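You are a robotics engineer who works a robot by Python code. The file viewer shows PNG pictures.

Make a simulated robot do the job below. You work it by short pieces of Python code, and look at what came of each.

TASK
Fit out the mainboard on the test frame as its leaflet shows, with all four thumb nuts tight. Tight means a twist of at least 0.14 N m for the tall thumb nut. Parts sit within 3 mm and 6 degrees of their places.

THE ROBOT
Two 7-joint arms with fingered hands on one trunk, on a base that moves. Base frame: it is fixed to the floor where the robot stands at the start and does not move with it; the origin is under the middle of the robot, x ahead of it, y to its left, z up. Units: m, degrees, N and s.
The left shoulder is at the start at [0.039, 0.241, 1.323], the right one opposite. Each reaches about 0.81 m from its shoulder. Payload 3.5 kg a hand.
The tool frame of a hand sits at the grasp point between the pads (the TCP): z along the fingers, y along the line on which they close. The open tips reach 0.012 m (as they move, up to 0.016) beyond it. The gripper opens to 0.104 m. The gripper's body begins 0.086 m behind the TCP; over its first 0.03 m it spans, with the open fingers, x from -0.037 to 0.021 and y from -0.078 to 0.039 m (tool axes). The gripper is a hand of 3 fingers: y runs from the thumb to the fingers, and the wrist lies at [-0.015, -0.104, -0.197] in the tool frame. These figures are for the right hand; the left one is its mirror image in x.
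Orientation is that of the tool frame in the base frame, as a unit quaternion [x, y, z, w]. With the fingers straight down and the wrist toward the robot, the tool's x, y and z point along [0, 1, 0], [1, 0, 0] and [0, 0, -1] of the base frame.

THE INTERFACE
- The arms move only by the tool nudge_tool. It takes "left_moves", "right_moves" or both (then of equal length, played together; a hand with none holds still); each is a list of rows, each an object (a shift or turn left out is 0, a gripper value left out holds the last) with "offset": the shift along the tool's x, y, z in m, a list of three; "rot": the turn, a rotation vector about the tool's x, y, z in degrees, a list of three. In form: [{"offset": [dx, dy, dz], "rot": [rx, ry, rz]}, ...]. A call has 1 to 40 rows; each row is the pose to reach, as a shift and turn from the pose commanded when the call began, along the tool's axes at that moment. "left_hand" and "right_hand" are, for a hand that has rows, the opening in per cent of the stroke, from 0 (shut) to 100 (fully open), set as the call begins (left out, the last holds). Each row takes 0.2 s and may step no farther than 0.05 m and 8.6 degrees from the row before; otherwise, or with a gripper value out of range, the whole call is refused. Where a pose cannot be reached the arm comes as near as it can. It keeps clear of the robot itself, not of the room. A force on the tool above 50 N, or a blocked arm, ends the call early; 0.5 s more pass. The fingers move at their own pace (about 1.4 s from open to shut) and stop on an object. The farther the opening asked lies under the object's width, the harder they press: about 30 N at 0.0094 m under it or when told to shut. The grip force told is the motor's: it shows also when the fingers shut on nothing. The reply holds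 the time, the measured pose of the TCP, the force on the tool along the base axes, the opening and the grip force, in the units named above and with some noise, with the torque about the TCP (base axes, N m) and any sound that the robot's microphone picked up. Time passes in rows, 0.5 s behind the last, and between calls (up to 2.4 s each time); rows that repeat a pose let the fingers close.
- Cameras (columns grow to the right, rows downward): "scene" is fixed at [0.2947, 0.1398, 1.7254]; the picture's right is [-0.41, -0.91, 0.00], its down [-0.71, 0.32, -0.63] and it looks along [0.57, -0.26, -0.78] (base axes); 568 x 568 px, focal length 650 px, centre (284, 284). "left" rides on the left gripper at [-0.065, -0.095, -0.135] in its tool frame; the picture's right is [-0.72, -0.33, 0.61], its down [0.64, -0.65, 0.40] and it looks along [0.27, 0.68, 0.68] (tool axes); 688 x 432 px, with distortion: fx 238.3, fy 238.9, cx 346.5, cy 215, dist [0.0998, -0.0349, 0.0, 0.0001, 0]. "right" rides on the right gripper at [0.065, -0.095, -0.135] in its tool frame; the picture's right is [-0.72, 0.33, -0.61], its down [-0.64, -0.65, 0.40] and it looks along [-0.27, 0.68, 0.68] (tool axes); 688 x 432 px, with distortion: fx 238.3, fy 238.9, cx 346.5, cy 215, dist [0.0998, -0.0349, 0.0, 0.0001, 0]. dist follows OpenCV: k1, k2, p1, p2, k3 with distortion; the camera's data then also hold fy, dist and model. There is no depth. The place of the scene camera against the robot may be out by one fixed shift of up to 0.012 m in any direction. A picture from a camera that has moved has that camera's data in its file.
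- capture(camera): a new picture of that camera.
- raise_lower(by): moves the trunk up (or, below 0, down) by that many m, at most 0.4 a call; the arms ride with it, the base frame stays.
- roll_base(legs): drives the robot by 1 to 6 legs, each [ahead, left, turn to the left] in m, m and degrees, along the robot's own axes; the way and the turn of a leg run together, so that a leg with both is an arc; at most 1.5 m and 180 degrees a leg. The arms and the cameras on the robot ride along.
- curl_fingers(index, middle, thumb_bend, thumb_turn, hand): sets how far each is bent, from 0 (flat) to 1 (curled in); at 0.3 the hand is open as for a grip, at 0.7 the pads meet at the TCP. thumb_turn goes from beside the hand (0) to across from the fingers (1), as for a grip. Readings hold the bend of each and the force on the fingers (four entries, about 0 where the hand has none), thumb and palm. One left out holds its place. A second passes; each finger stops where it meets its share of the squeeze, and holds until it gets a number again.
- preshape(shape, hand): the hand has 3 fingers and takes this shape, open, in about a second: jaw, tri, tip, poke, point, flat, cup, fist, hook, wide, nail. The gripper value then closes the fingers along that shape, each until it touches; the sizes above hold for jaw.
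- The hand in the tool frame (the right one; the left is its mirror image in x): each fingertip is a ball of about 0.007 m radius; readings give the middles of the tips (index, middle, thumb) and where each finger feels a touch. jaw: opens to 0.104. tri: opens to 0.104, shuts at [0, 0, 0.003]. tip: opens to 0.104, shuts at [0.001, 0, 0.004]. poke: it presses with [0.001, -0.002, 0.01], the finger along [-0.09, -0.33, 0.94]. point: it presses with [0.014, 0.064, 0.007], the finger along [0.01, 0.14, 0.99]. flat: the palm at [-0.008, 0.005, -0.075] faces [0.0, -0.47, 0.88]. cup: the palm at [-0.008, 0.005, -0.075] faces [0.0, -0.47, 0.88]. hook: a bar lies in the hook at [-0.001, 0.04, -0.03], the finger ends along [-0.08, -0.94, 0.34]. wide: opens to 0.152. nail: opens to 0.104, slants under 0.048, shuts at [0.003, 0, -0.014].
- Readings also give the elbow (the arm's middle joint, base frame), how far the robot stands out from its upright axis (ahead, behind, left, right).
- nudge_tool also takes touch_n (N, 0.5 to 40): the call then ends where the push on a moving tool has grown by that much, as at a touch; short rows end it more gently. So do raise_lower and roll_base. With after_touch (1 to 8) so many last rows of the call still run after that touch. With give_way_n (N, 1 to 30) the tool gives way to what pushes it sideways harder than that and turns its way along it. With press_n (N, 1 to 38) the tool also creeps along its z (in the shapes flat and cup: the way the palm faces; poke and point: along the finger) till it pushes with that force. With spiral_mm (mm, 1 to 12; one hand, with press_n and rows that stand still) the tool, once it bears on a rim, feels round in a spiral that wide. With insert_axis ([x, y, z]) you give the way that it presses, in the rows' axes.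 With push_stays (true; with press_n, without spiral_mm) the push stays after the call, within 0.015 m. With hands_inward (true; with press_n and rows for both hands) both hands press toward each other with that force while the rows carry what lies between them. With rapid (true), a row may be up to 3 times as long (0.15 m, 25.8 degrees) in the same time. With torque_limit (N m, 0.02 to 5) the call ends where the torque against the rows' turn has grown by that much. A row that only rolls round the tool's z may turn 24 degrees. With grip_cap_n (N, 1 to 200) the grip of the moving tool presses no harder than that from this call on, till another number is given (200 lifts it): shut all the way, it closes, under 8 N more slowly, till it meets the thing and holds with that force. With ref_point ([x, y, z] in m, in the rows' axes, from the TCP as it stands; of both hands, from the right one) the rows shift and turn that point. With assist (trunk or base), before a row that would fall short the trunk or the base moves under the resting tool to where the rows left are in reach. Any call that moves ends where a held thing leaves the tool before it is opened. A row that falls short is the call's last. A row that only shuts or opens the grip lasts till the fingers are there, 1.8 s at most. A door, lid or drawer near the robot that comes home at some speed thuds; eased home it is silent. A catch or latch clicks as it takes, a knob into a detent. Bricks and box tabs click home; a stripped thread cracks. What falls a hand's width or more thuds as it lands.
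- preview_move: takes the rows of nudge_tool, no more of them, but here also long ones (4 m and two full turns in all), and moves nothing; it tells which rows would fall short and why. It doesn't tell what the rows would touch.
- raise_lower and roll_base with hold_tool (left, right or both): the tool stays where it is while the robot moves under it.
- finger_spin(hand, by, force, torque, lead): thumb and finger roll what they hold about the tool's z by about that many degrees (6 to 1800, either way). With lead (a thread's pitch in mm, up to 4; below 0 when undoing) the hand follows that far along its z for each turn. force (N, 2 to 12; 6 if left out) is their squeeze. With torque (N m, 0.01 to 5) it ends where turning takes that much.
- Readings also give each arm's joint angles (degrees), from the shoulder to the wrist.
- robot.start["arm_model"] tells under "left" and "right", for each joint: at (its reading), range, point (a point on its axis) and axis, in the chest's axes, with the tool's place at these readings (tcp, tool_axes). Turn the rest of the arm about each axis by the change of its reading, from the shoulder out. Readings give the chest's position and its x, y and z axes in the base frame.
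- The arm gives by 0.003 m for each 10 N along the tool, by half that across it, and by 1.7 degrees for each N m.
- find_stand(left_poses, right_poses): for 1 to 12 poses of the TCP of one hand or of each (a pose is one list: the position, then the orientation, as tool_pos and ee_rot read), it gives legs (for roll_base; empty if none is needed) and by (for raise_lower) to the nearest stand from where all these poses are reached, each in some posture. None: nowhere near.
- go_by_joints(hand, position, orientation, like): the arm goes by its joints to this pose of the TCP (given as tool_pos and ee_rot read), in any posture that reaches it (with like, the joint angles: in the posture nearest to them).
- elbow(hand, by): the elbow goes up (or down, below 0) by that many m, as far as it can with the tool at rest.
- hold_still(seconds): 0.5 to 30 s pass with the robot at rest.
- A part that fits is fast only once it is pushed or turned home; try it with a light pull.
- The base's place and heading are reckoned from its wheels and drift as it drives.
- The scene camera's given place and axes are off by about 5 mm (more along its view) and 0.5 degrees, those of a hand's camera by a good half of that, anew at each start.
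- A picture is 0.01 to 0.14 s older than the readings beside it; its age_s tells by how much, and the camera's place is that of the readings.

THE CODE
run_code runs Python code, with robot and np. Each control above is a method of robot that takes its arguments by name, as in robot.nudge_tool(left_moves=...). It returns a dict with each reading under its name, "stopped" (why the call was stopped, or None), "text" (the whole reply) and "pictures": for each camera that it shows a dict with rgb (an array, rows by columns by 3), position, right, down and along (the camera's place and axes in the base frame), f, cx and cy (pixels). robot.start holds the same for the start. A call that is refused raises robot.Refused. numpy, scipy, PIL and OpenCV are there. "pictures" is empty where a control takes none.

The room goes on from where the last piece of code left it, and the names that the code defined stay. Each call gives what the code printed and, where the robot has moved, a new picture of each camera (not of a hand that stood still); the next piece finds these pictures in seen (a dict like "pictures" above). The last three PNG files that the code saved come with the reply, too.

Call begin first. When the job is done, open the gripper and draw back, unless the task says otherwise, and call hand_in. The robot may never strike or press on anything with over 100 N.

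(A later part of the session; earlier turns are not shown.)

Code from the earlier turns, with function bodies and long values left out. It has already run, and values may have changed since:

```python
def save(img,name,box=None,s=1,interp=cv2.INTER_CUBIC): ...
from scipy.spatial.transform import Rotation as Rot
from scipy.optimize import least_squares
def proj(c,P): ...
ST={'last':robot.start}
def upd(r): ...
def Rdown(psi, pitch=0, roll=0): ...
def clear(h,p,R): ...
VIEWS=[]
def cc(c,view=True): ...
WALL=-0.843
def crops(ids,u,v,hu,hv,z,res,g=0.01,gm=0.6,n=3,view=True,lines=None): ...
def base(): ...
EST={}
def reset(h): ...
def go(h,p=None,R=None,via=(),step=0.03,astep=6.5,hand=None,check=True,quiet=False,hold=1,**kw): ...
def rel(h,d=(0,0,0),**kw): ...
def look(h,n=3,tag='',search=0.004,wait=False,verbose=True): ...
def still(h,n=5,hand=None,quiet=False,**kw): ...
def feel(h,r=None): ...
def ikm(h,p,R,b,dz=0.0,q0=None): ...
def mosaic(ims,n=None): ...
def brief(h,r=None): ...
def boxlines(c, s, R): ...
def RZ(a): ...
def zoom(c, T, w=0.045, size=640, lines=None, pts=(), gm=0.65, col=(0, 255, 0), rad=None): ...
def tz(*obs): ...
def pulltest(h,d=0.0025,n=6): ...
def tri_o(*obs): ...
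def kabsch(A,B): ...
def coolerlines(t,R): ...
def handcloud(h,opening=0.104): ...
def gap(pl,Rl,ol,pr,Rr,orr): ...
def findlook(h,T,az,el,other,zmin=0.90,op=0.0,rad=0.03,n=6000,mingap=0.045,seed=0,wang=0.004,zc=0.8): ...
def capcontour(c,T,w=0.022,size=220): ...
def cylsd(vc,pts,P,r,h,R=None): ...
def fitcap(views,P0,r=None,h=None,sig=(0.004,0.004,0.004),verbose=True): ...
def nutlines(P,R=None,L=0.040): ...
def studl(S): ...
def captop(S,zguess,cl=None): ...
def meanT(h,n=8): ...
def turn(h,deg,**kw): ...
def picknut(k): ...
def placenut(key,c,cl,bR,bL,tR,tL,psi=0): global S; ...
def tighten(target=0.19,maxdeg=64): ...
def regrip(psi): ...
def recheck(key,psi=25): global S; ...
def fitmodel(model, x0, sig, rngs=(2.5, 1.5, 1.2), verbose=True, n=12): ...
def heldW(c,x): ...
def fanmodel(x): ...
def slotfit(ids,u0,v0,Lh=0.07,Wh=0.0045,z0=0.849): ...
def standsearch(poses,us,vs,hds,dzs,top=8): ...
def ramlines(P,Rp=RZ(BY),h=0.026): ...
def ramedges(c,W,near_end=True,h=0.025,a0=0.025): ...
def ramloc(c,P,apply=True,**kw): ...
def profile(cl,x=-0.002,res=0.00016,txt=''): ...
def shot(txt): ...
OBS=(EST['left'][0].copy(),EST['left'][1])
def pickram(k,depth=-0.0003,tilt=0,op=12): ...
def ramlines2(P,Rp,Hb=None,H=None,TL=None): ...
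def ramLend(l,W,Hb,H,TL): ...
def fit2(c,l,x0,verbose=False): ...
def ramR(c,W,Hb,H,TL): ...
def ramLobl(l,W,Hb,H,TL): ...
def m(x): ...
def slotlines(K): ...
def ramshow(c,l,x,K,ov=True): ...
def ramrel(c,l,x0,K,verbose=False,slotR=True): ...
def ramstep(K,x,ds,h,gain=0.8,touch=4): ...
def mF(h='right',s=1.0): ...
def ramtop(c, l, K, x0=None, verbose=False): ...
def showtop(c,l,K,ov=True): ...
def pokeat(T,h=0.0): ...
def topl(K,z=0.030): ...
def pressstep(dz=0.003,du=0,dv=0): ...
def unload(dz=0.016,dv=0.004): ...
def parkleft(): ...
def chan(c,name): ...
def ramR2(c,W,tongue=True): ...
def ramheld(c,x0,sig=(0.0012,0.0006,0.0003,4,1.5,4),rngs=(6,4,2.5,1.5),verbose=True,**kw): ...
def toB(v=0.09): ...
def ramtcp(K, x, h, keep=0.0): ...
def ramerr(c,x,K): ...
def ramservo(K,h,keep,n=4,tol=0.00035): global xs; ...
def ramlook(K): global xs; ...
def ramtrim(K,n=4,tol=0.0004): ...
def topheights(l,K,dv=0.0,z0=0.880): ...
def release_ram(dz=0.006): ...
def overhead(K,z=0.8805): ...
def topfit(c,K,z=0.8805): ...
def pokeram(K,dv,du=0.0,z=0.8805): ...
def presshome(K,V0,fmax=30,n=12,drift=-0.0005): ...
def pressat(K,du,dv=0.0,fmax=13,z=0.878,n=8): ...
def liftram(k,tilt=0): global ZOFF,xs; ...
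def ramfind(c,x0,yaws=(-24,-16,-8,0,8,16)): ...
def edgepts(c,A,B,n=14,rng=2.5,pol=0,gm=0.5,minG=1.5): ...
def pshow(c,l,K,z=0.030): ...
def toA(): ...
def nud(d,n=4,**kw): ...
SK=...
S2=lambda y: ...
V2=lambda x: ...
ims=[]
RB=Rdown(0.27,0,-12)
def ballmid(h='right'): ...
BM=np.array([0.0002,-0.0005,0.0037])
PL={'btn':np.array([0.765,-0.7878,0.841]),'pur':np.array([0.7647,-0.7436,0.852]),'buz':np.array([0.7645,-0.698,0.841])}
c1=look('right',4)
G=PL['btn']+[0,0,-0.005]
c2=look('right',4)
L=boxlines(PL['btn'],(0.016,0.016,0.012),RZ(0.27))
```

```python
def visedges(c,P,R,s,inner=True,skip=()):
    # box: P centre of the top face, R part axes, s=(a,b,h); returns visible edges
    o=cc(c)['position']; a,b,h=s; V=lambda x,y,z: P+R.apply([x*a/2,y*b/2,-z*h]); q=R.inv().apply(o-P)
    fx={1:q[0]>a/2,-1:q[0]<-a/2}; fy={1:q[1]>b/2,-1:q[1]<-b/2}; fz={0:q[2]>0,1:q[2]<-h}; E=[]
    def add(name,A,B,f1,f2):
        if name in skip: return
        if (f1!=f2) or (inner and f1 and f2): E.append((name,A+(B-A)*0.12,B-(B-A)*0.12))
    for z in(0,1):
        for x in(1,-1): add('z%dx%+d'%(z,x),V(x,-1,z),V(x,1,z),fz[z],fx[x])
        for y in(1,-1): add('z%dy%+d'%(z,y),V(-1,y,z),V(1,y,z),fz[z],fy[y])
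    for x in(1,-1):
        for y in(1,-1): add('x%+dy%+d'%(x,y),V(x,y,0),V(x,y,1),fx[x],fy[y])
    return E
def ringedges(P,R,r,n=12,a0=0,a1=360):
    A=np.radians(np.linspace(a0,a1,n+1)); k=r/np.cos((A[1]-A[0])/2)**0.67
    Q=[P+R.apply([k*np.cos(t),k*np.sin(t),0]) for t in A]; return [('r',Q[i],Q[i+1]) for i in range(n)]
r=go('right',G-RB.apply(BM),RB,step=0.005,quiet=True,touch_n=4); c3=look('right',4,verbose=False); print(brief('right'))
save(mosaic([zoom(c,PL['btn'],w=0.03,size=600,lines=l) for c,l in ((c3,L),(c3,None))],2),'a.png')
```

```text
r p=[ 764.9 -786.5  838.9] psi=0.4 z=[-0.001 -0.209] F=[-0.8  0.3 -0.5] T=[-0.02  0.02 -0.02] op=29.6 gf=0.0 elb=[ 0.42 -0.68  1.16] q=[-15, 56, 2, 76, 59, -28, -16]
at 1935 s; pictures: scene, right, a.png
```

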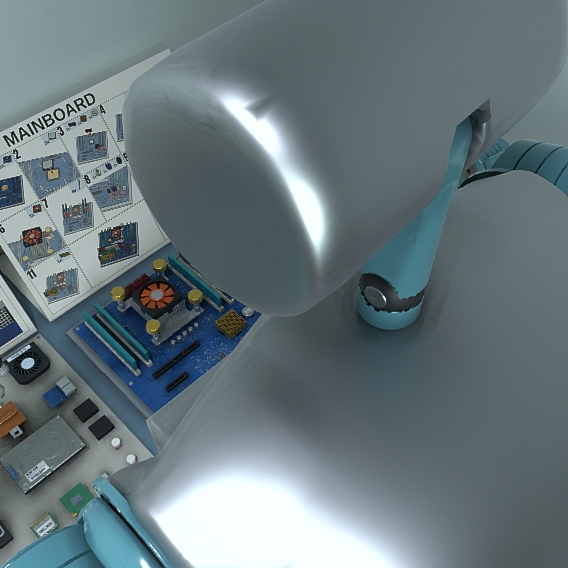

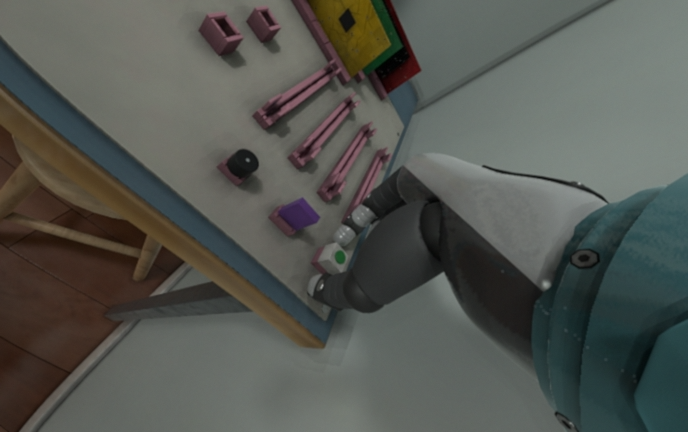

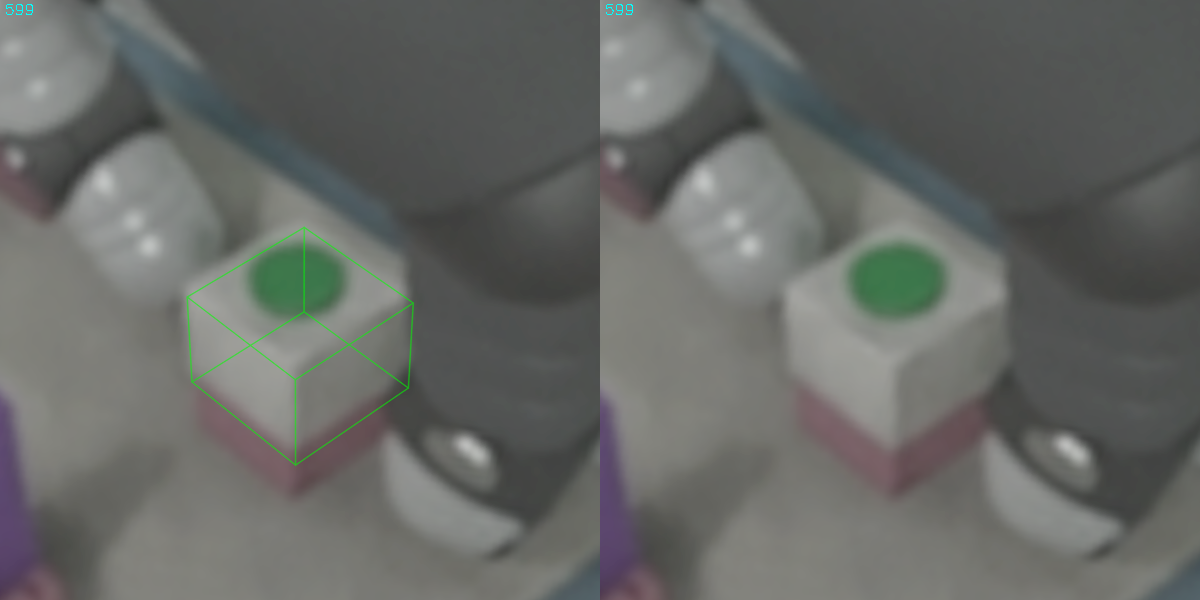

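```python
def blob(c,T,kind,w=0.009):
    d=cc(c); T=np.array(T,float); q=proj(d,T[None])[0]; I=c['rgb'].astype(float); H,W=I.shape[:2]
    rp=np.linalg.norm(proj(d,(T+np.cross(T-d['position'],[0,0,1.])/np.linalg.norm(np.cross(T-d['position'],[0,0,1.]))*w)[None])[0]-q)
    if not(rp<q[0]<W-rp and rp<q[1]<H-rp): return None
    Y,X=np.mgrid[:H,:W]; m=np.hypot(X-q[0],Y-q[1])<rp
    t=(I[...,1]-I[...,0]) if kind=='green' else I.min(2)
    lo=np.percentile(t[m],25); hi=t[m].max()
    if kind=='green':
        if hi-lo<15: return None
        wt=np.clip((t-lo)/(hi-lo)*2.5-0.6,0,1)*m
    else:
        if lo>45: return None
        from scipy.ndimage import label
        mm=m&(t>lo+15); lb,n=label(mm)
        if n==0: return None
        ds=[np.hypot(X[lb==k].mean()-q[0],Y[lb==k].mean()-q[1]) for k in range(1,n+1)]; k=np.argmin(ds)+1; wt=(t-lo-15)*(lb==k)
    return np.array([(wt*X).sum(),(wt*Y).sum()])/wt.sum()
GB=np.array([0.765,-0.7878,0.8425]); BD=np.array([0.7645,-0.698,0.8413])
ids=[297,298,299,386,452,515,593,594,595,596,597,598,599]; OB=[]
for k,i in enumerate(ids):
    for j,(T,kind,w) in enumerate(((GB,'green',0.009),(BD,'dot',0.004))):
        if j==0 and i in (298,299,386,596,593): continue
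        if j==1 and i in (297,515): continue
        b=blob(VIEWS[i],T,kind,w)
        if b is not None: OB.append((k,j,b))
def f(x):
    P=x[:6].reshape(2,3); D=x[6:].reshape(-1,3)
    return np.r_[np.concatenate([(proj(cc(VIEWS[ids[k]]),(P[j]-D[k])[None])[0]-b)/0.2 for k,j,b in OB]),D.ravel()/0.0008]
x=least_squares(f,np.r_[GB,BD,np.zeros(3*len(ids))],x_scale=1e-3).x
print(np.round(x[:6]*1e3,1),len(OB)); print(dict(zip(ids,np.round(x[6:].reshape(-1,3)*1e3,1).tolist()))); print(np.round(f(x)[:2*len(OB)]*0.2,1))
```

```text
[ 764.5 -787.1  843.1  763.9 -698.5  841.2] 18
{297: [-0.1, -0.1, 0.2], 298: [-0.3, 0.5, -0.0], 299: [-0.3, -0.1, 0.3], 386: [0.3, -1.3, 0.3], 452: [-0.1, -0.1, 0.2], 515: [0.4, -0.6, -0.1], 593: [-0.6, 0.1, -0.0], 594: [1.7, 0.3, -0.3], 595: [-0.5, 0.7, -0.1], 596: [0.2, -0.0, 0.1], 597: [0.3, 0.2, -0.1], 598: [-0.3, -0.0, -0.1], 599: [-0.7, 0.5, -0.5]}
[ 0.  -0.   0.   0.   0.  -0.   0.  -0.1  0.  -0.  -0.  -0.  -0.   0.   0.  -0.2 -0.   0.1 -0.   0.1 -0.  -0.1  0.  -0.  -0.2  0.2  0.1 -0.2  0.2 -0.1 -0.1
  0.1 -0.   0.  -0.  -0. ]
at 1935 s; pictures: none, as the robot has not moved
```

```python
GB=x[:3].copy(); BD=x[3:6].copy(); PL['btn']=np.r_[GB[:2],GB[2]-0.0017]; PL['buz']=np.r_[BD[:2],0.841]
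r=rel('right',(0.0008,-0.0005,0.0009),quiet=True)
r=still('right',9,hand=0,grip_cap_n=16); F=mF(s=0.5); print(np.round(F,1)); cg=look('right',4,verbose=False)
r=rel('right',(0,0,0.012),step=0.002,touch_n=8); feel('right'); ch=look('right',4,verbose=False)
save(mosaic([zoom(c,PL['btn']+[0,0,dz],w=0.03,size=600,lines=boxlines(PL['btn']+[0,0,dz],(0.016,0.016,0.012),RZ(0.27))) for c,dz in ((cg,0),(ch,0.012))],2),'a.png')
```

```text
r p=[ 766.2 -788.9  839.9] psi=0.4 z=[ 0.002 -0.21 ] F=[-0.5 -1.9  0.3] T=[-0.03 -0.01 -0.04] op=9.8 gf=16.1 elb=[ 0.42 -0.68  1.16] q=[-15, 56, 2, 76, 59, -28, -16] {'right_touch': [[0.0024, 0.0077, 0.0039], None, [0.0007, -0.0086, 0.0029]]} meanF=[ 0.  -0.8  0.4]
  tips [[2.5, 11.9, 3.9], [-9.3, -2.0, -58.8], [-0.8, -13.7, 2.8]] ff [15.0, 0.0, 0.0, 0.0, 15.2, 0.1]
[-0.1 -2.7  1. ]
r p=[ 767.3 -787.1  853.1] psi=0.4 z=[-0.001 -0.209] F=[ 0.2 -0.5  1. ] T=[-0.   -0.01 -0.03] op=10.1 gf=16.1 elb=[ 0.42 -0.68  1.17] q=[-17, 58, 4, 78, 59, -29, -14] {'right_touch': [[0.0024, 0.0085, 0.0034], None, [0.0042, -0.0076, 0.0029]]}
  tips [[2.5, 11.9, 3.9], [-9.5, -2.1, -58.6], [3.7, -13.2, 2.7]] ff [14.8, 0.0, 0.1, 0.1, 14.7, 0.1]
at 1941 s; pictures: scene, right, a.png
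```

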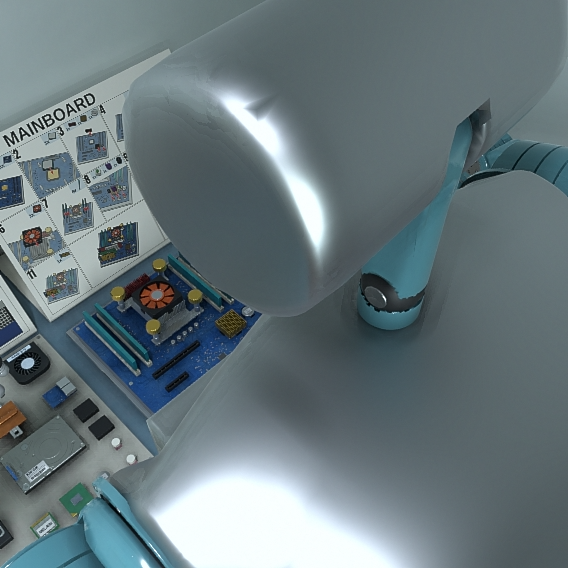

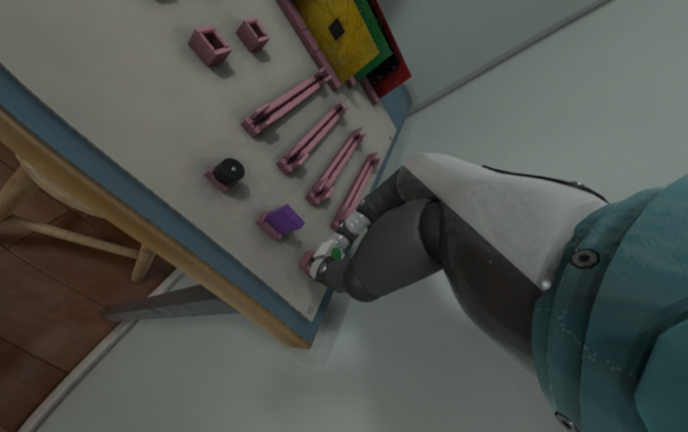

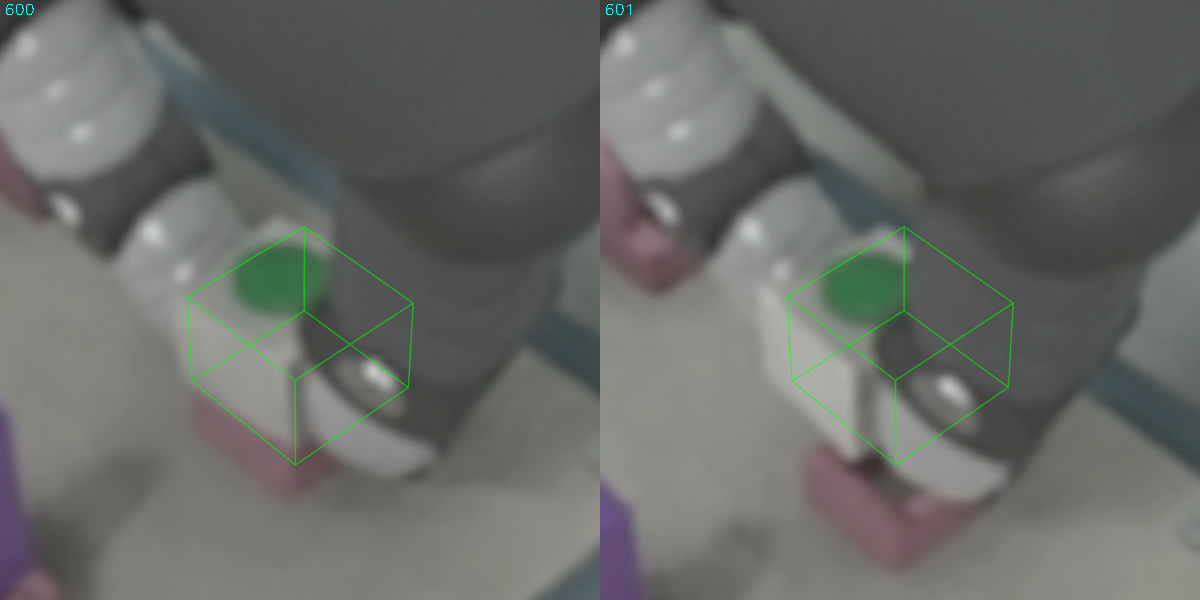

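```python
r=rel('right',(0,0.01,0.035),step=0.01,quiet=True)
r=go('right',[0.772,-0.42,0.90],RB,step=0.02,quiet=True); c=look('right',4); feel('right'); print(brief('right'))
pI=np.array([0.772,-0.3864,0.866])
for az,el in ((-90,30),(-105,30),(-120,35)):
    ST['lk%d'%az]=findlook('left',[0.772,-0.37,0.855],az,el,(pI+[0,0.05,0],RB,0.016),zmin=0.915,op=0.006,rad=0.04,mingap=0.03)
```

```text
locate 602 r [51, 49] inl 98 med 0.12 dTCP mm [-0.65  0.7   0.11] drot [ 0.12 -0.04 -0.06]
  vis p [ 773.51 -421.    899.56] est err [-1.85  0.41  0.3 ] psi 0.28 [ 0.0033 -0.2073]
  tips [[2.5, 11.9, 3.9], [-9.5, -2.1, -58.6], [1.7, -12.9, 3.0]] ff [14.7, 0.0, 0.0, 0.0, 14.6, 0.0]
r p=[ 771.5 -420.8  899.8] psi=0.4 z=[ 0.002 -0.21 ] F=[-0.6  0.4  0.3] T=[ 0.02 -0.02 -0.02] op=9.7 gf=15.7 elb=[ 0.43 -0.52  1.04] q=[-7, 20, -19, 125, -10, -79, 22]
look pose [ 0.874 -0.287  0.934] psi -43 [ 0.04 -0.58 -0.81] px [565. 287.] az -86 el 43 d 0.24 gap 0.049 {'err': 0.0, 'marg': 30, 'q': [27, 7, -44, 79, 62, -32, -22], 'elb': [0.59, 0.07, 1.06]}
look pose [ 0.892 -0.316  0.934] psi -58 [-0.11 -0.58 -0.81] px [565. 287.] az -101 el 43 d 0.24 gap 0.059 {'err': 0.0, 'marg': 24, 'q': [43, 2, -53, 55, 98, -39, -53], 'elb': [0.66, 0.04, 1.1]}
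look pose [ 0.921 -0.307  0.933] psi -59 [-0.21 -0.49 -0.84] px [588. 271.] az -113 el 43 d 0.27 gap 0.090 {'err': 0.0, 'marg': 19, 'q': [56, -4, -62, 33, 113, -46, -59], 'elb': [0.7, 0.01, 1.15]}
at 1947 s; pictures: scene, right
```

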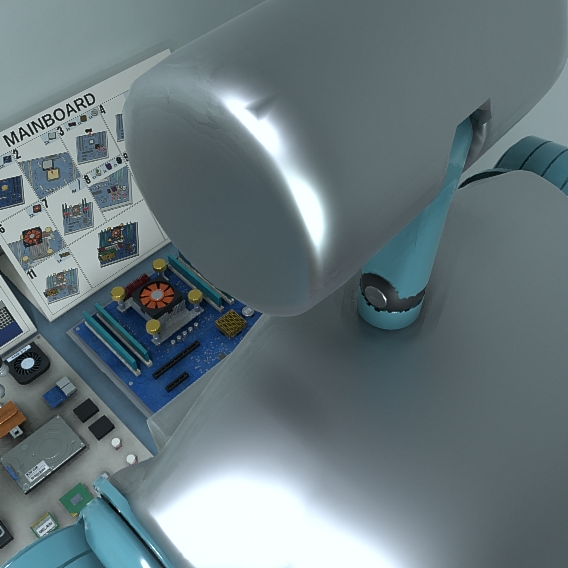

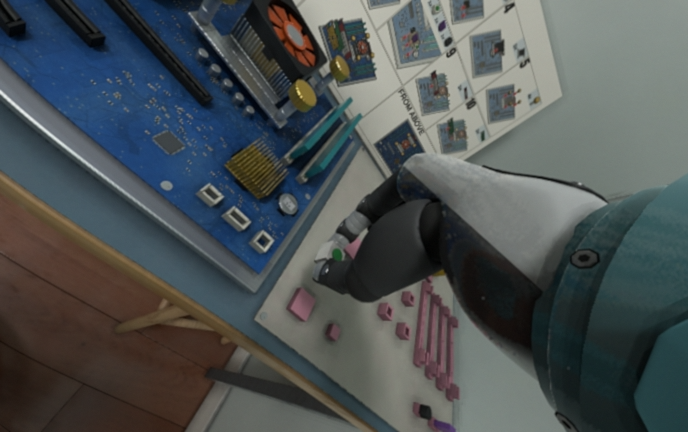

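```python
pl,Rl=ST['lk-105']
r=go('left',pl+[0,0.02,0.05],Rl,via=[([0.84,-0.12,1.06],OBS[1])],step=0.03); r=go('left',pl,Rl,step=0.015,touch_n=6); cL=look('left',4)
r=go('right',[0.772,-0.3864,0.878],RB,step=0.01,quiet=True); cR=look('right',4); cL=look('left',4); feel('right')
T=EST['right'][0]+[0,0,-0.012]
save(mosaic([zoom(c,T,w=0.035,size=750) for c in (cR,cL)],2),'a.png')
```

```text
l p=[ 891.8 -296.   982.2] psi=-57.5 z=[-0.104 -0.574] F=[ 0.8 -0.5 -0.7] T=[ 0.01 -0.01 -0.02] op=6.8 gf=0.1 elb=[0.65 0.06 1.09] q=[40, 5, -44, 68, 83, -46, -39] {'right_touch': [[0.0043, 0.0059, 0.0041], None, [0.0036, -0.0092, 0.0034]]}
l p=[ 890.9 -314.7  934.6] psi=-58.2 z=[-0.11  -0.575] F=[ 0.3  0.8 -0.6] T=[0.06 0.01 0.  ] op=6.8 gf=0.0 elb=[0.65 0.03 1.1 ] q=[39, -1, -42, 54, 87, -44, -53] {'right_touch': [[0.0049, 0.0079, 0.0044], None, [0.0018, -0.0076, 0.003]]}
locate 603 l [26, 5] inl 27 med 0.17 dTCP mm [-0.4   0.52 -0.59] drot [ 0.11  0.17 -0.04]
  vis p [ 892.73 -315.21  932.18] est err [-1.36 -0.28  1.93] psi -58.16 [-0.1127 -0.5705]
locate 604 r [45, 32] inl 74 med 0.14 dTCP mm [-0.38 -0.75  0.01] drot [ 0.09  0.03 -0.09]
  vis p [ 771.89 -384.53  879.1 ] est err [ 0.03 -1.72 -0.98] psi 0.29 [ 0.0026 -0.2066]
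locate 605 l [26, 5] inl 27 med 0.16 dTCP mm [-0.43  0.63 -0.7 ] drot [ 0.08  0.18 -0.04]
  vis p [ 892.65 -315.17  932.11] est err [ 0.08 -0.04  0.07] psi -58.16 [-0.1129 -0.5705]
  tips [[3.4, 11.4, 4.1], [-8.5, -3.1, -58.9], [3.1, -12.8, 3.3]] ff [14.9, 0.0, 0.0, 0.0, 14.8, 0.1]
at 1954 s; pictures: scene, right, left, a.png
```

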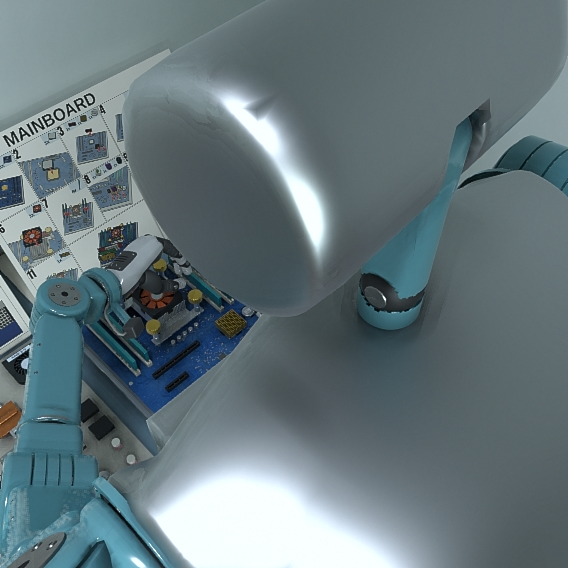

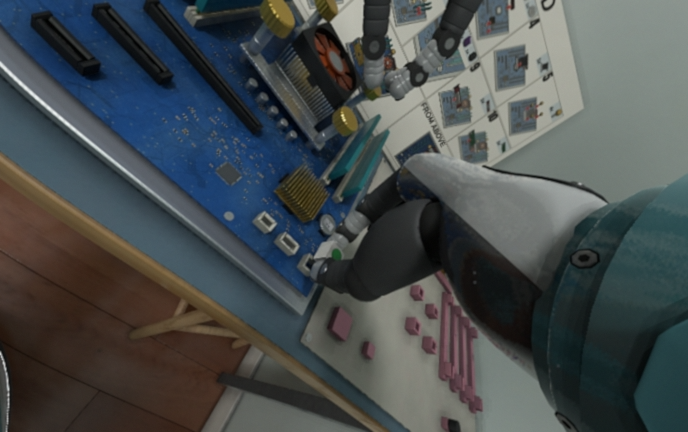

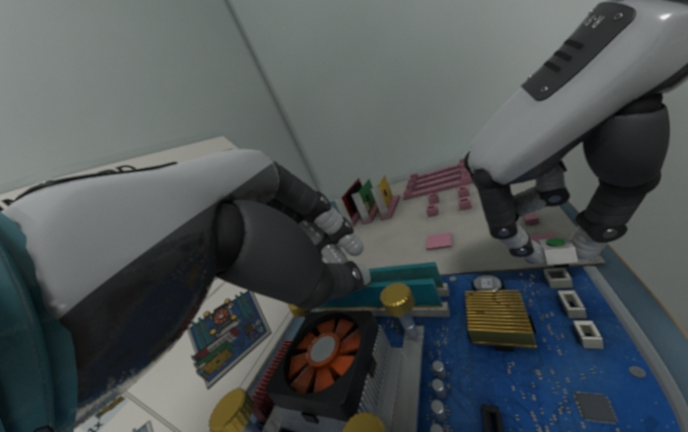

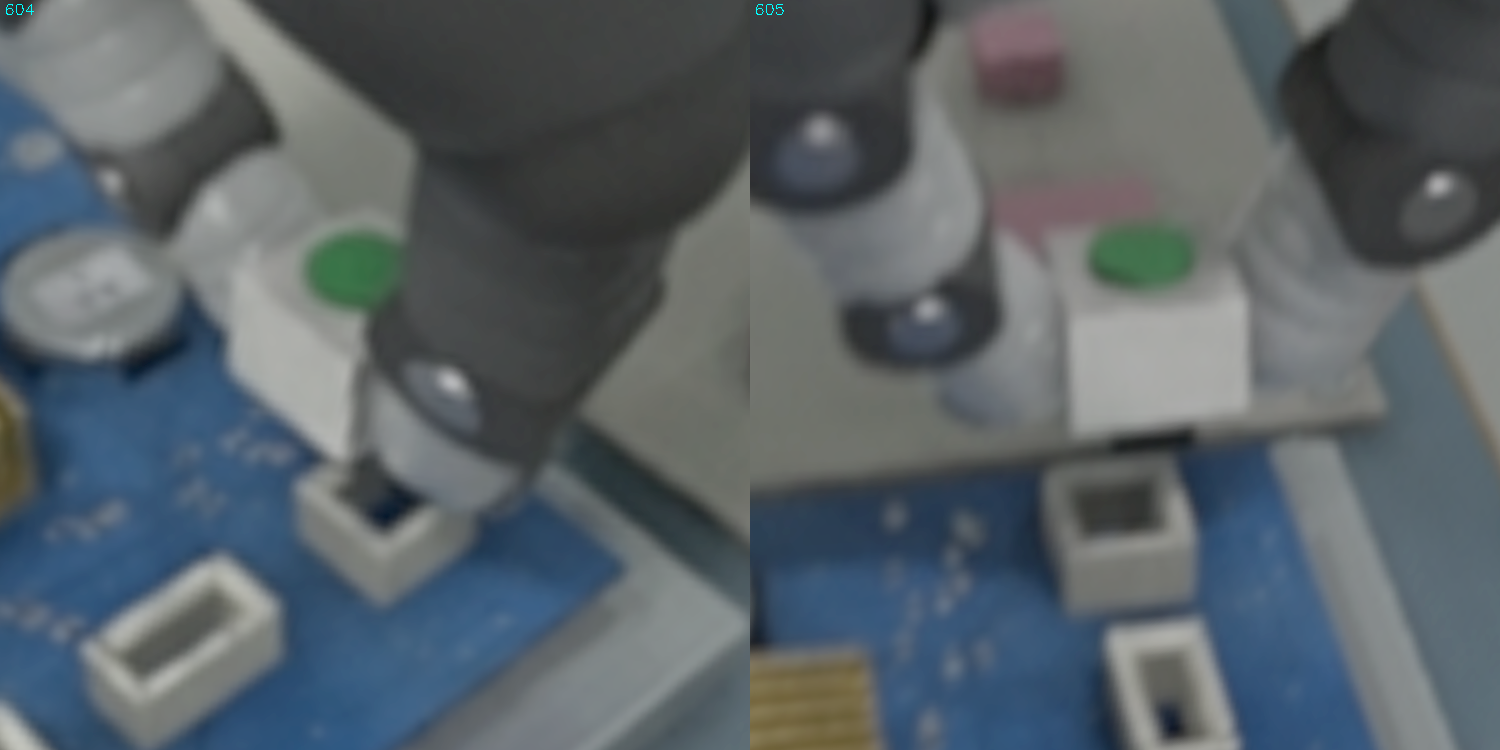

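```python
a,b=cR['id'],cL['id']
for p,q in (((238,275),(315,313)),((230,368),(325,432)),((365,350),(497,293)),((345,462),(500,410)),((357,268),(393,253))): print(tz((a,p),(b,q)))
_chan0=globals().get('_chan0',chan)
def chan(c,name):
    key=('ch',c['id'],name)
    if key not in ST and name in('green','purple','red','yellow'):
        I=c['rgb'].astype(np.float32); R_,G_,B_=I[...,0],I[...,1],I[...,2]
        t={'green':G_-np.maximum(R_,B_),'purple':np.minimum(R_,B_)-G_,'red':R_-np.maximum(G_,B_),'yellow':np.minimum(R_,G_)-B_}[name]
        ST[key]=np.repeat(t[...,None],3,2)
    return ST[key] if key in ST else _chan0(c,name)
def RV(x): return Rot.from_rotvec(np.radians([x[3],x[4],0]))*RZ(x[5])
BH=0.012
def btnmodel(cR,cL):
    def m(x):
        P=x[:3]; R=RV(x); h=x[6]; w=x[7]; V=lambda *k: P+R.apply(k); E=[]; a=w/2; b=a*0.75
        for c in (cR,cL):
            E.append((c,V(-b,a,-h),V(b,a,-h),('white',R.apply([0,0,1.]))))
            E.append((c,V(-b,a,0),V(b,a,0)))
            E.append((c,V(a,a,-0.002),V(a,a,-h+0.001),('white',R.apply([-1,0,0.]))))
            E.append((c,V(-a,a,-0.002),V(-a,a,-h+0.001),('white',R.apply([1,0,0.]))))
        for c,a0,a1,z in ((cR,-20,40,0.0017),(cR,60,150,0.0),(cL,-170,-10,0.0017),(cL,20,160,0.0)):
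            for _,A,B in ringedges(V(0,0,z),R,0.00485,3,a0,a1): E.append((c,A,B,('green',(V(0,0,z)-(A+B)/2)/0.005)))
        return E
    return m
xb=fitmodel(btnmodel(cR,cL),[0.7705,-0.3825,0.880,0,0,3,0.012,0.016],[0.003,0.003,0.003,6,6,6,0.001,0.0005],n=8); print(np.round(xb[:3]*1e3,1),np.round(xb[3:6],1),np.round(xb[6:]*1e3,1))
def btnlines(x,sl=0.006): return boxlines(x[:3],(x[7],x[7],x[6]),RV(x))+boxlines(x[:3]+RV(x).apply([0,0,-x[6]]),(0.0075,0.0075,sl),RV(x))+boxlines(SK['btn'],(0.0135,0.0135,0.007),RZ(0.27))[:1]
save(mosaic([zoom(c,T,w=0.03,size=750,lines=btnlines(xb)) for c in (cR,cL)],2),'a.png')
```

```text
(array([ 778.7, -374.7,  881.7]), 5.5)
(array([ 778.6, -372.8,  870.7]), 1.5)
(array([ 762.9, -375.3,  882.4]), 5.1)
(array([ 762.7, -372.8,  870.9]), 1.7)
(array([ 770.8, -381.5,  883. ]), 0.8)
edges (n,med,mad): [(8, 0.17, 0.06), (8, -0.17, 0.0), (8, 0.14, 0.06), (8, 0.17, 0.12), (8, -0.16, 0.07), (5, -0.17, 0.12), (8, -0.2, 0.02), (8, 0.06, 0.13), (8, -0.15, 0.06), (8, -0.09, 0.0), (8, 0.04, 0.0), (8, -0.03, 0.06), (8, -0.35, 0.0), (7, -0.59, 0.12), (8, -0.19, 0.19), (8, 0.05, 0.12), (8, 0.36, 0.25), (6, -0.7, 0.0), (8, 0.16, 0.12), (8, 0.15, 0.0)]
[ 770.9 -382.4  881.2] [7.5 0.3 0.3] [12.2 16.1]
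at 1954 s; pictures: a.png
```

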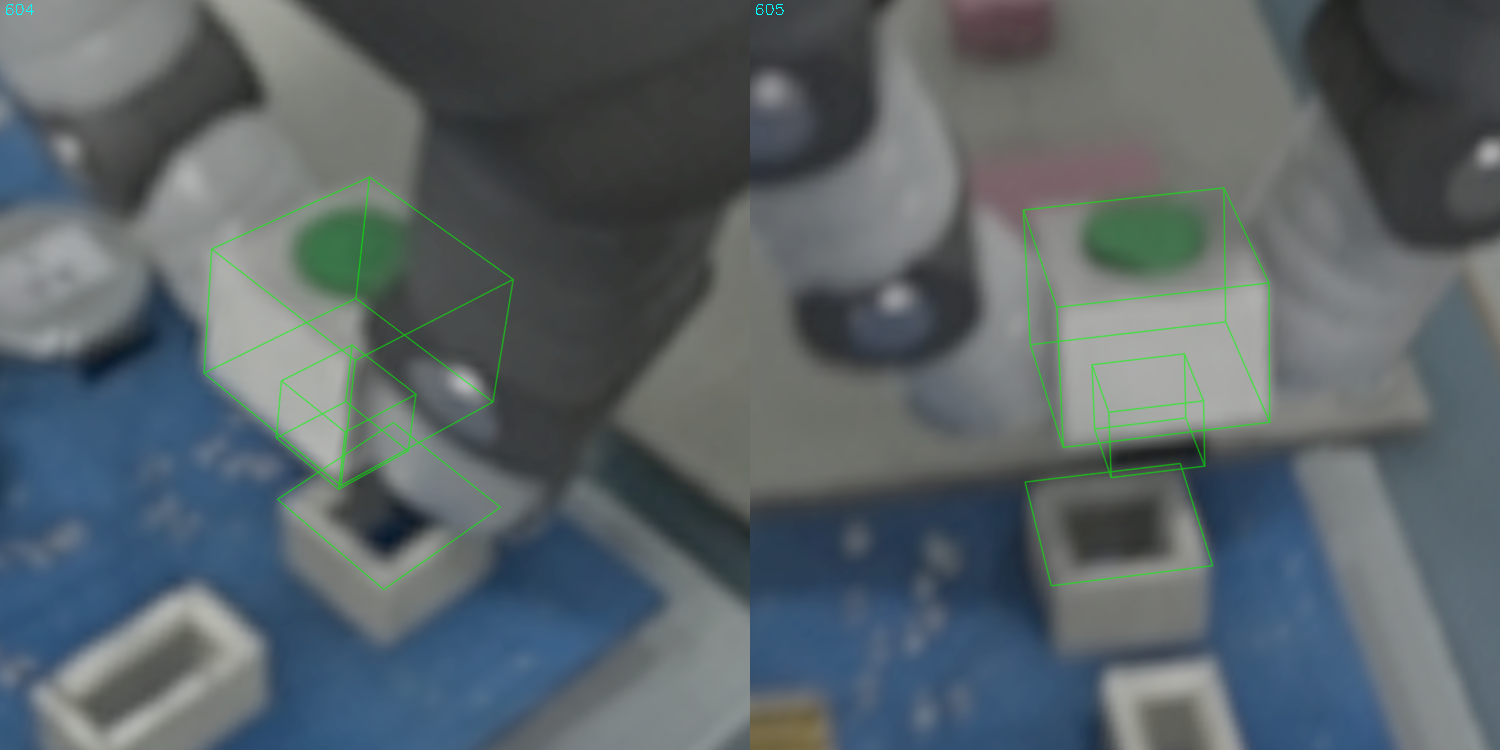

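```python
def carry(x,p0,R0,p1,R1):
    dR=R1*R0.inv(); y=np.array(x,float).copy(); y[:3]=p1+dR.apply(x[:3]-p0); Rn=dR*RV(x)
    zt=Rn.apply([0,0,1.]); ax=np.cross([0,0,1.],zt); tv=ax/max(np.linalg.norm(ax),1e-9)*np.arccos(np.clip(zt[2],-1,1))
    y[3:5]=np.degrees(tv[:2]); y[5]=np.degrees((Rot.from_rotvec(tv).inv()*Rn).as_rotvec()[2]); return y
def pmeasure(mod,x,sig,n=8,pr=True):
    cR=look('right',4,verbose=False); cL=look('left',4,verbose=False)
    x=carry(x,*ST['pp'],*EST['right'][:2]); ST['pp']=(EST['right'][0].copy(),EST['right'][1])
    x=fitmodel(mod(cR,cL),x,sig,n=n,verbose=False); ST['cRL']=(cR,cL); return x
def preport(x,Ls,S):
    tip=x[:3]+RV(x).apply([0,0,-Ls]); print('top',np.round(x[:3]*1e3,1),'rot',np.round(x[3:6],1),'stem end - mouth',np.round((tip-S)*1e3,1),'tcp',np.round(EST['right'][0]*1e3,1))
def pmove(x,Ls,Tg,ga=1.0,g=1.0,yaw=0.27,**kw):
    p0,R0,_=EST['right']; dR=Rot.from_rotvec(ga*(RZ(yaw)*RV(x).inv()).as_rotvec()); tip=x[:3]+RV(x).apply([0,0,-Ls]); Tn=tip+g*(np.array(Tg)-tip)
    p=Tn+dR.apply(p0-tip); R=dR*R0
    gp=gap(EST['left'][0],EST['left'][1],0.006,p,R,0.016)
    assert gp>0.02,gp
    return go('right',p,R,step=0.004,astep=2.5,quiet=True,**kw)
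ST['pp']=(EST['right'][0].copy(),EST['right'][1]); LB=0.0122+0.0055
SGB=[0.002,0.002,0.002,4,4,4,0.0001,0.0001]
for k,hh in enumerate((0.005,0.002)):
    r=pmove(xb,LB,SK['btn']+[0,0,hh],touch_n=4); xb=pmeasure(btnmodel,xb,SGB); preport(xb,LB,SK['btn'])
feel('right')
save(mosaic([zoom(c,SK['btn']+[0,0,0.008],w=0.03,size=750,lines=btnlines(xb,0.0055)) for c in ST['cRL']],2),'a.png')
```

```text
top [ 772.2 -387.6  873.1] rot [ 0.6 -0.5 -0.5] stem end - mouth [ 0.1 -1.1  5.4] tcp [ 773.3 -389.9  871.4]
top [ 772.5 -386.   870.2] rot [-1.7 -0.2  0.3] stem end - mouth [ 0.3 -0.1  2.5] tcp [ 773.6 -388.5  868. ]
  tips [[3.4, 11.4, 4.1], [-8.5, -3.1, -58.9], [3.1, -12.8, 3.3]] ff [15.0, 0.1, 0.0, 0.2, 14.8, 0.1]
at 1956 s; pictures: scene, right, a.png
```

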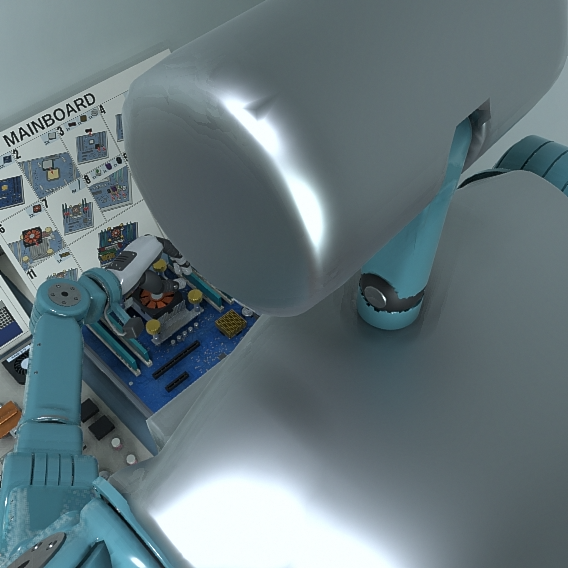

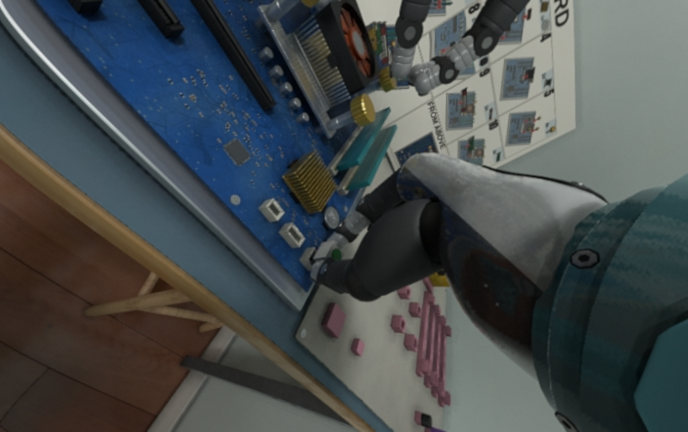

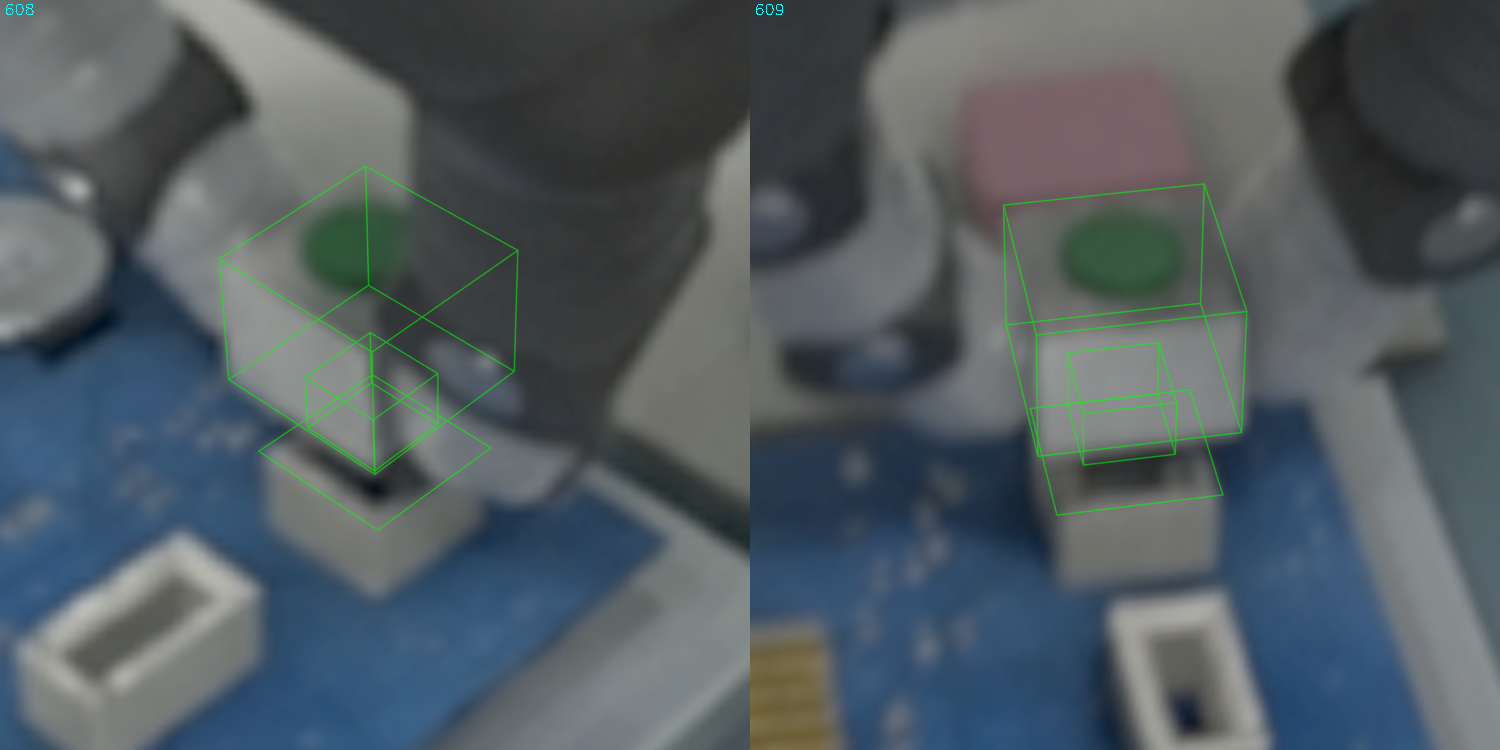

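```python
def pstep(d,mod,x,sig,Ls,S,n=3,**kw):
    d=np.array(d,float); r=upd(robot.nudge_tool(right_moves=[{'offset':(EST['right'][1].inv().apply(d*k/n)).tolist()} for k in list(range(1,n+1))+[n]],**kw)); reset('right')
    F=mF(s=0.5); x=pmeasure(mod,x,sig); print('F',np.round(F-ST['F0'],1),r.get('heard'),r['stopped'],end=' '); preport(x,Ls,S); return x,F-ST['F0'],r
ST['F0']=mF(s=0.5); print(ST['F0'])
for k in range(5):
    xb,F,r=pstep([0,0,-0.002],btnmodel,xb,SGB,LB,SK['btn'])
    if F[2]>4 or r.get('heard'): break
feel('right')
save(mosaic([zoom(c,SK['btn']+[0,0,0.008],w=0.03,size=750,lines=btnlines(xb,0.0055)) for c in ST['cRL']],2),'a.png')
```

```text
[-0.0993  0.1644 -0.16  ]
F [ 0.2 -0.2  1. ] None None top [ 772.4 -386.1  868.5] rot [-2.4  0.6 -0.5] stem end - mouth [ 0.1 -0.4  0.8] tcp [ 773.5 -388.5  866.4]
F [-0.5  1.4  2.3] None None top [ 771.6 -386.6  867. ] rot [-0.3 -1.7 -7.1] stem end - mouth [-0.1 -0.3 -0.6] tcp [ 772.9 -388.2  864.6]
F [-0.3  0.7  5. ] None None top [ 771.9 -386.9  866.6] rot [-0.1 -0.8 -5.2] stem end - mouth [-0.  -0.5 -1.1] tcp [ 773.3 -387.8  863.4]
  tips [[0.7, 11.2, 4.5], [-8.5, -3.1, -58.9], [1.9, -14.2, 2.7]] ff [15.1, 0.1, 0.1, 0.0, 15.7, 0.1]
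at 1961 s; pictures: scene, right, a.png
```

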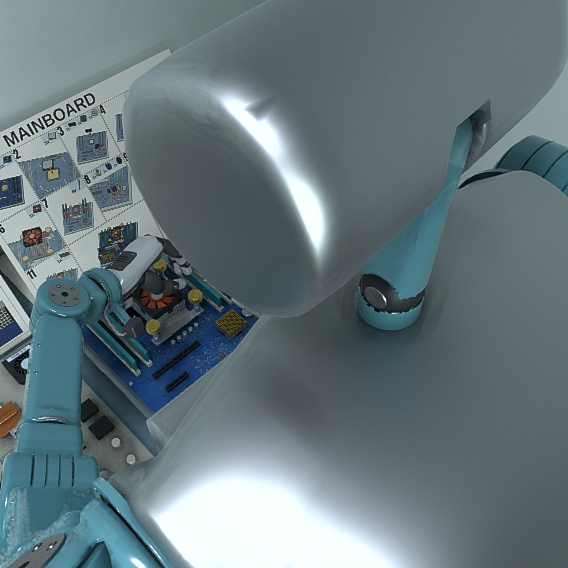

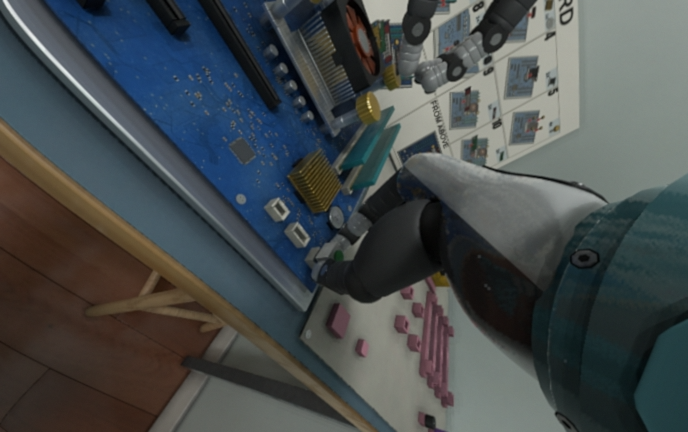

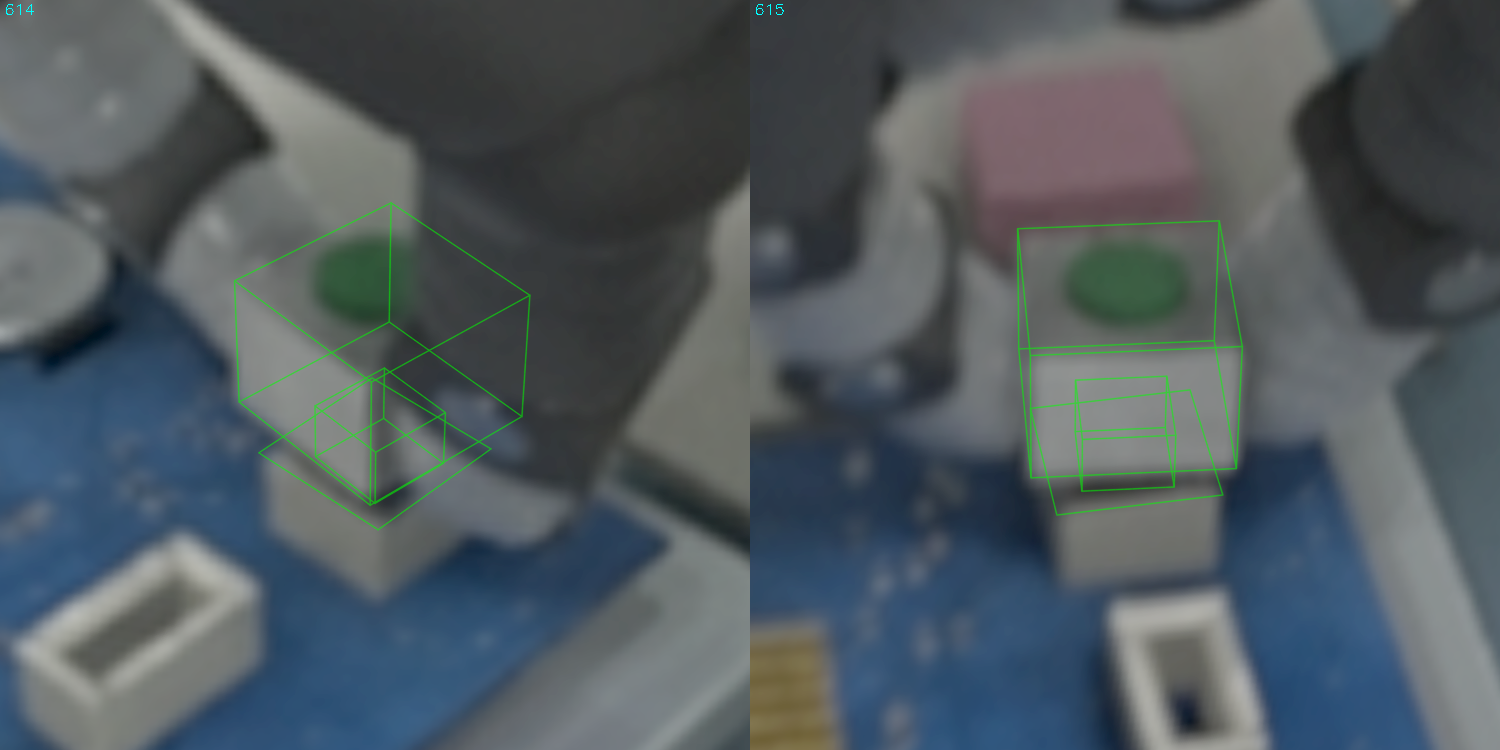

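```python
def pturn(d,rv,mod,x,sig,Ls,S,n=3):
    p0,R0,_=EST['right']; C=x[:3]+RV(x).apply([0,0,-Ls]); rows=[]
    for k in list(range(1,n+1))+[n]:
        dR=Rot.from_rotvec(np.radians(rv)*k/n); p=C+dR.apply(p0-C)+np.array(d)*k/n
        rows.append({'offset':R0.inv().apply(p-p0).tolist(),'rot':np.degrees((R0.inv()*dR*R0).as_rotvec()).tolist()})
    r=upd(robot.nudge_tool(right_moves=rows)); reset('right')
    F=mF(s=0.5); x=pmeasure(mod,x,sig); print('F',np.round(F-ST['F0'],1),r.get('heard'),r['stopped'],end=' '); preport(x,Ls,S); return x,F-ST['F0'],r
xb,F,r=pturn([0,0.0004,0.0003],[0,0,5],btnmodel,xb,SGB,LB,SK['btn']); feel('right')
save(mosaic([zoom(c,SK['btn']+[0,0,0.008],w=0.03,size=750,lines=btnlines(xb,0.0055)) for c in ST['cRL']],2),'a.png')
```

```text
F [0.4 1.  2.8] None None top [ 772.5 -386.9  866. ] rot [-0.1  1.5  2.2] stem end - mouth [-0.1 -0.6 -1.7] tcp [ 773.7 -387.3  862.7]
  tips [[0.7, 11.2, 4.5], [-8.5, -3.1, -58.9], [1.3, -14.3, 3.3]] ff [15.4, 0.0, 0.0, 0.0, 15.1, 0.0]
at 1962 s; pictures: scene, right, a.png
```

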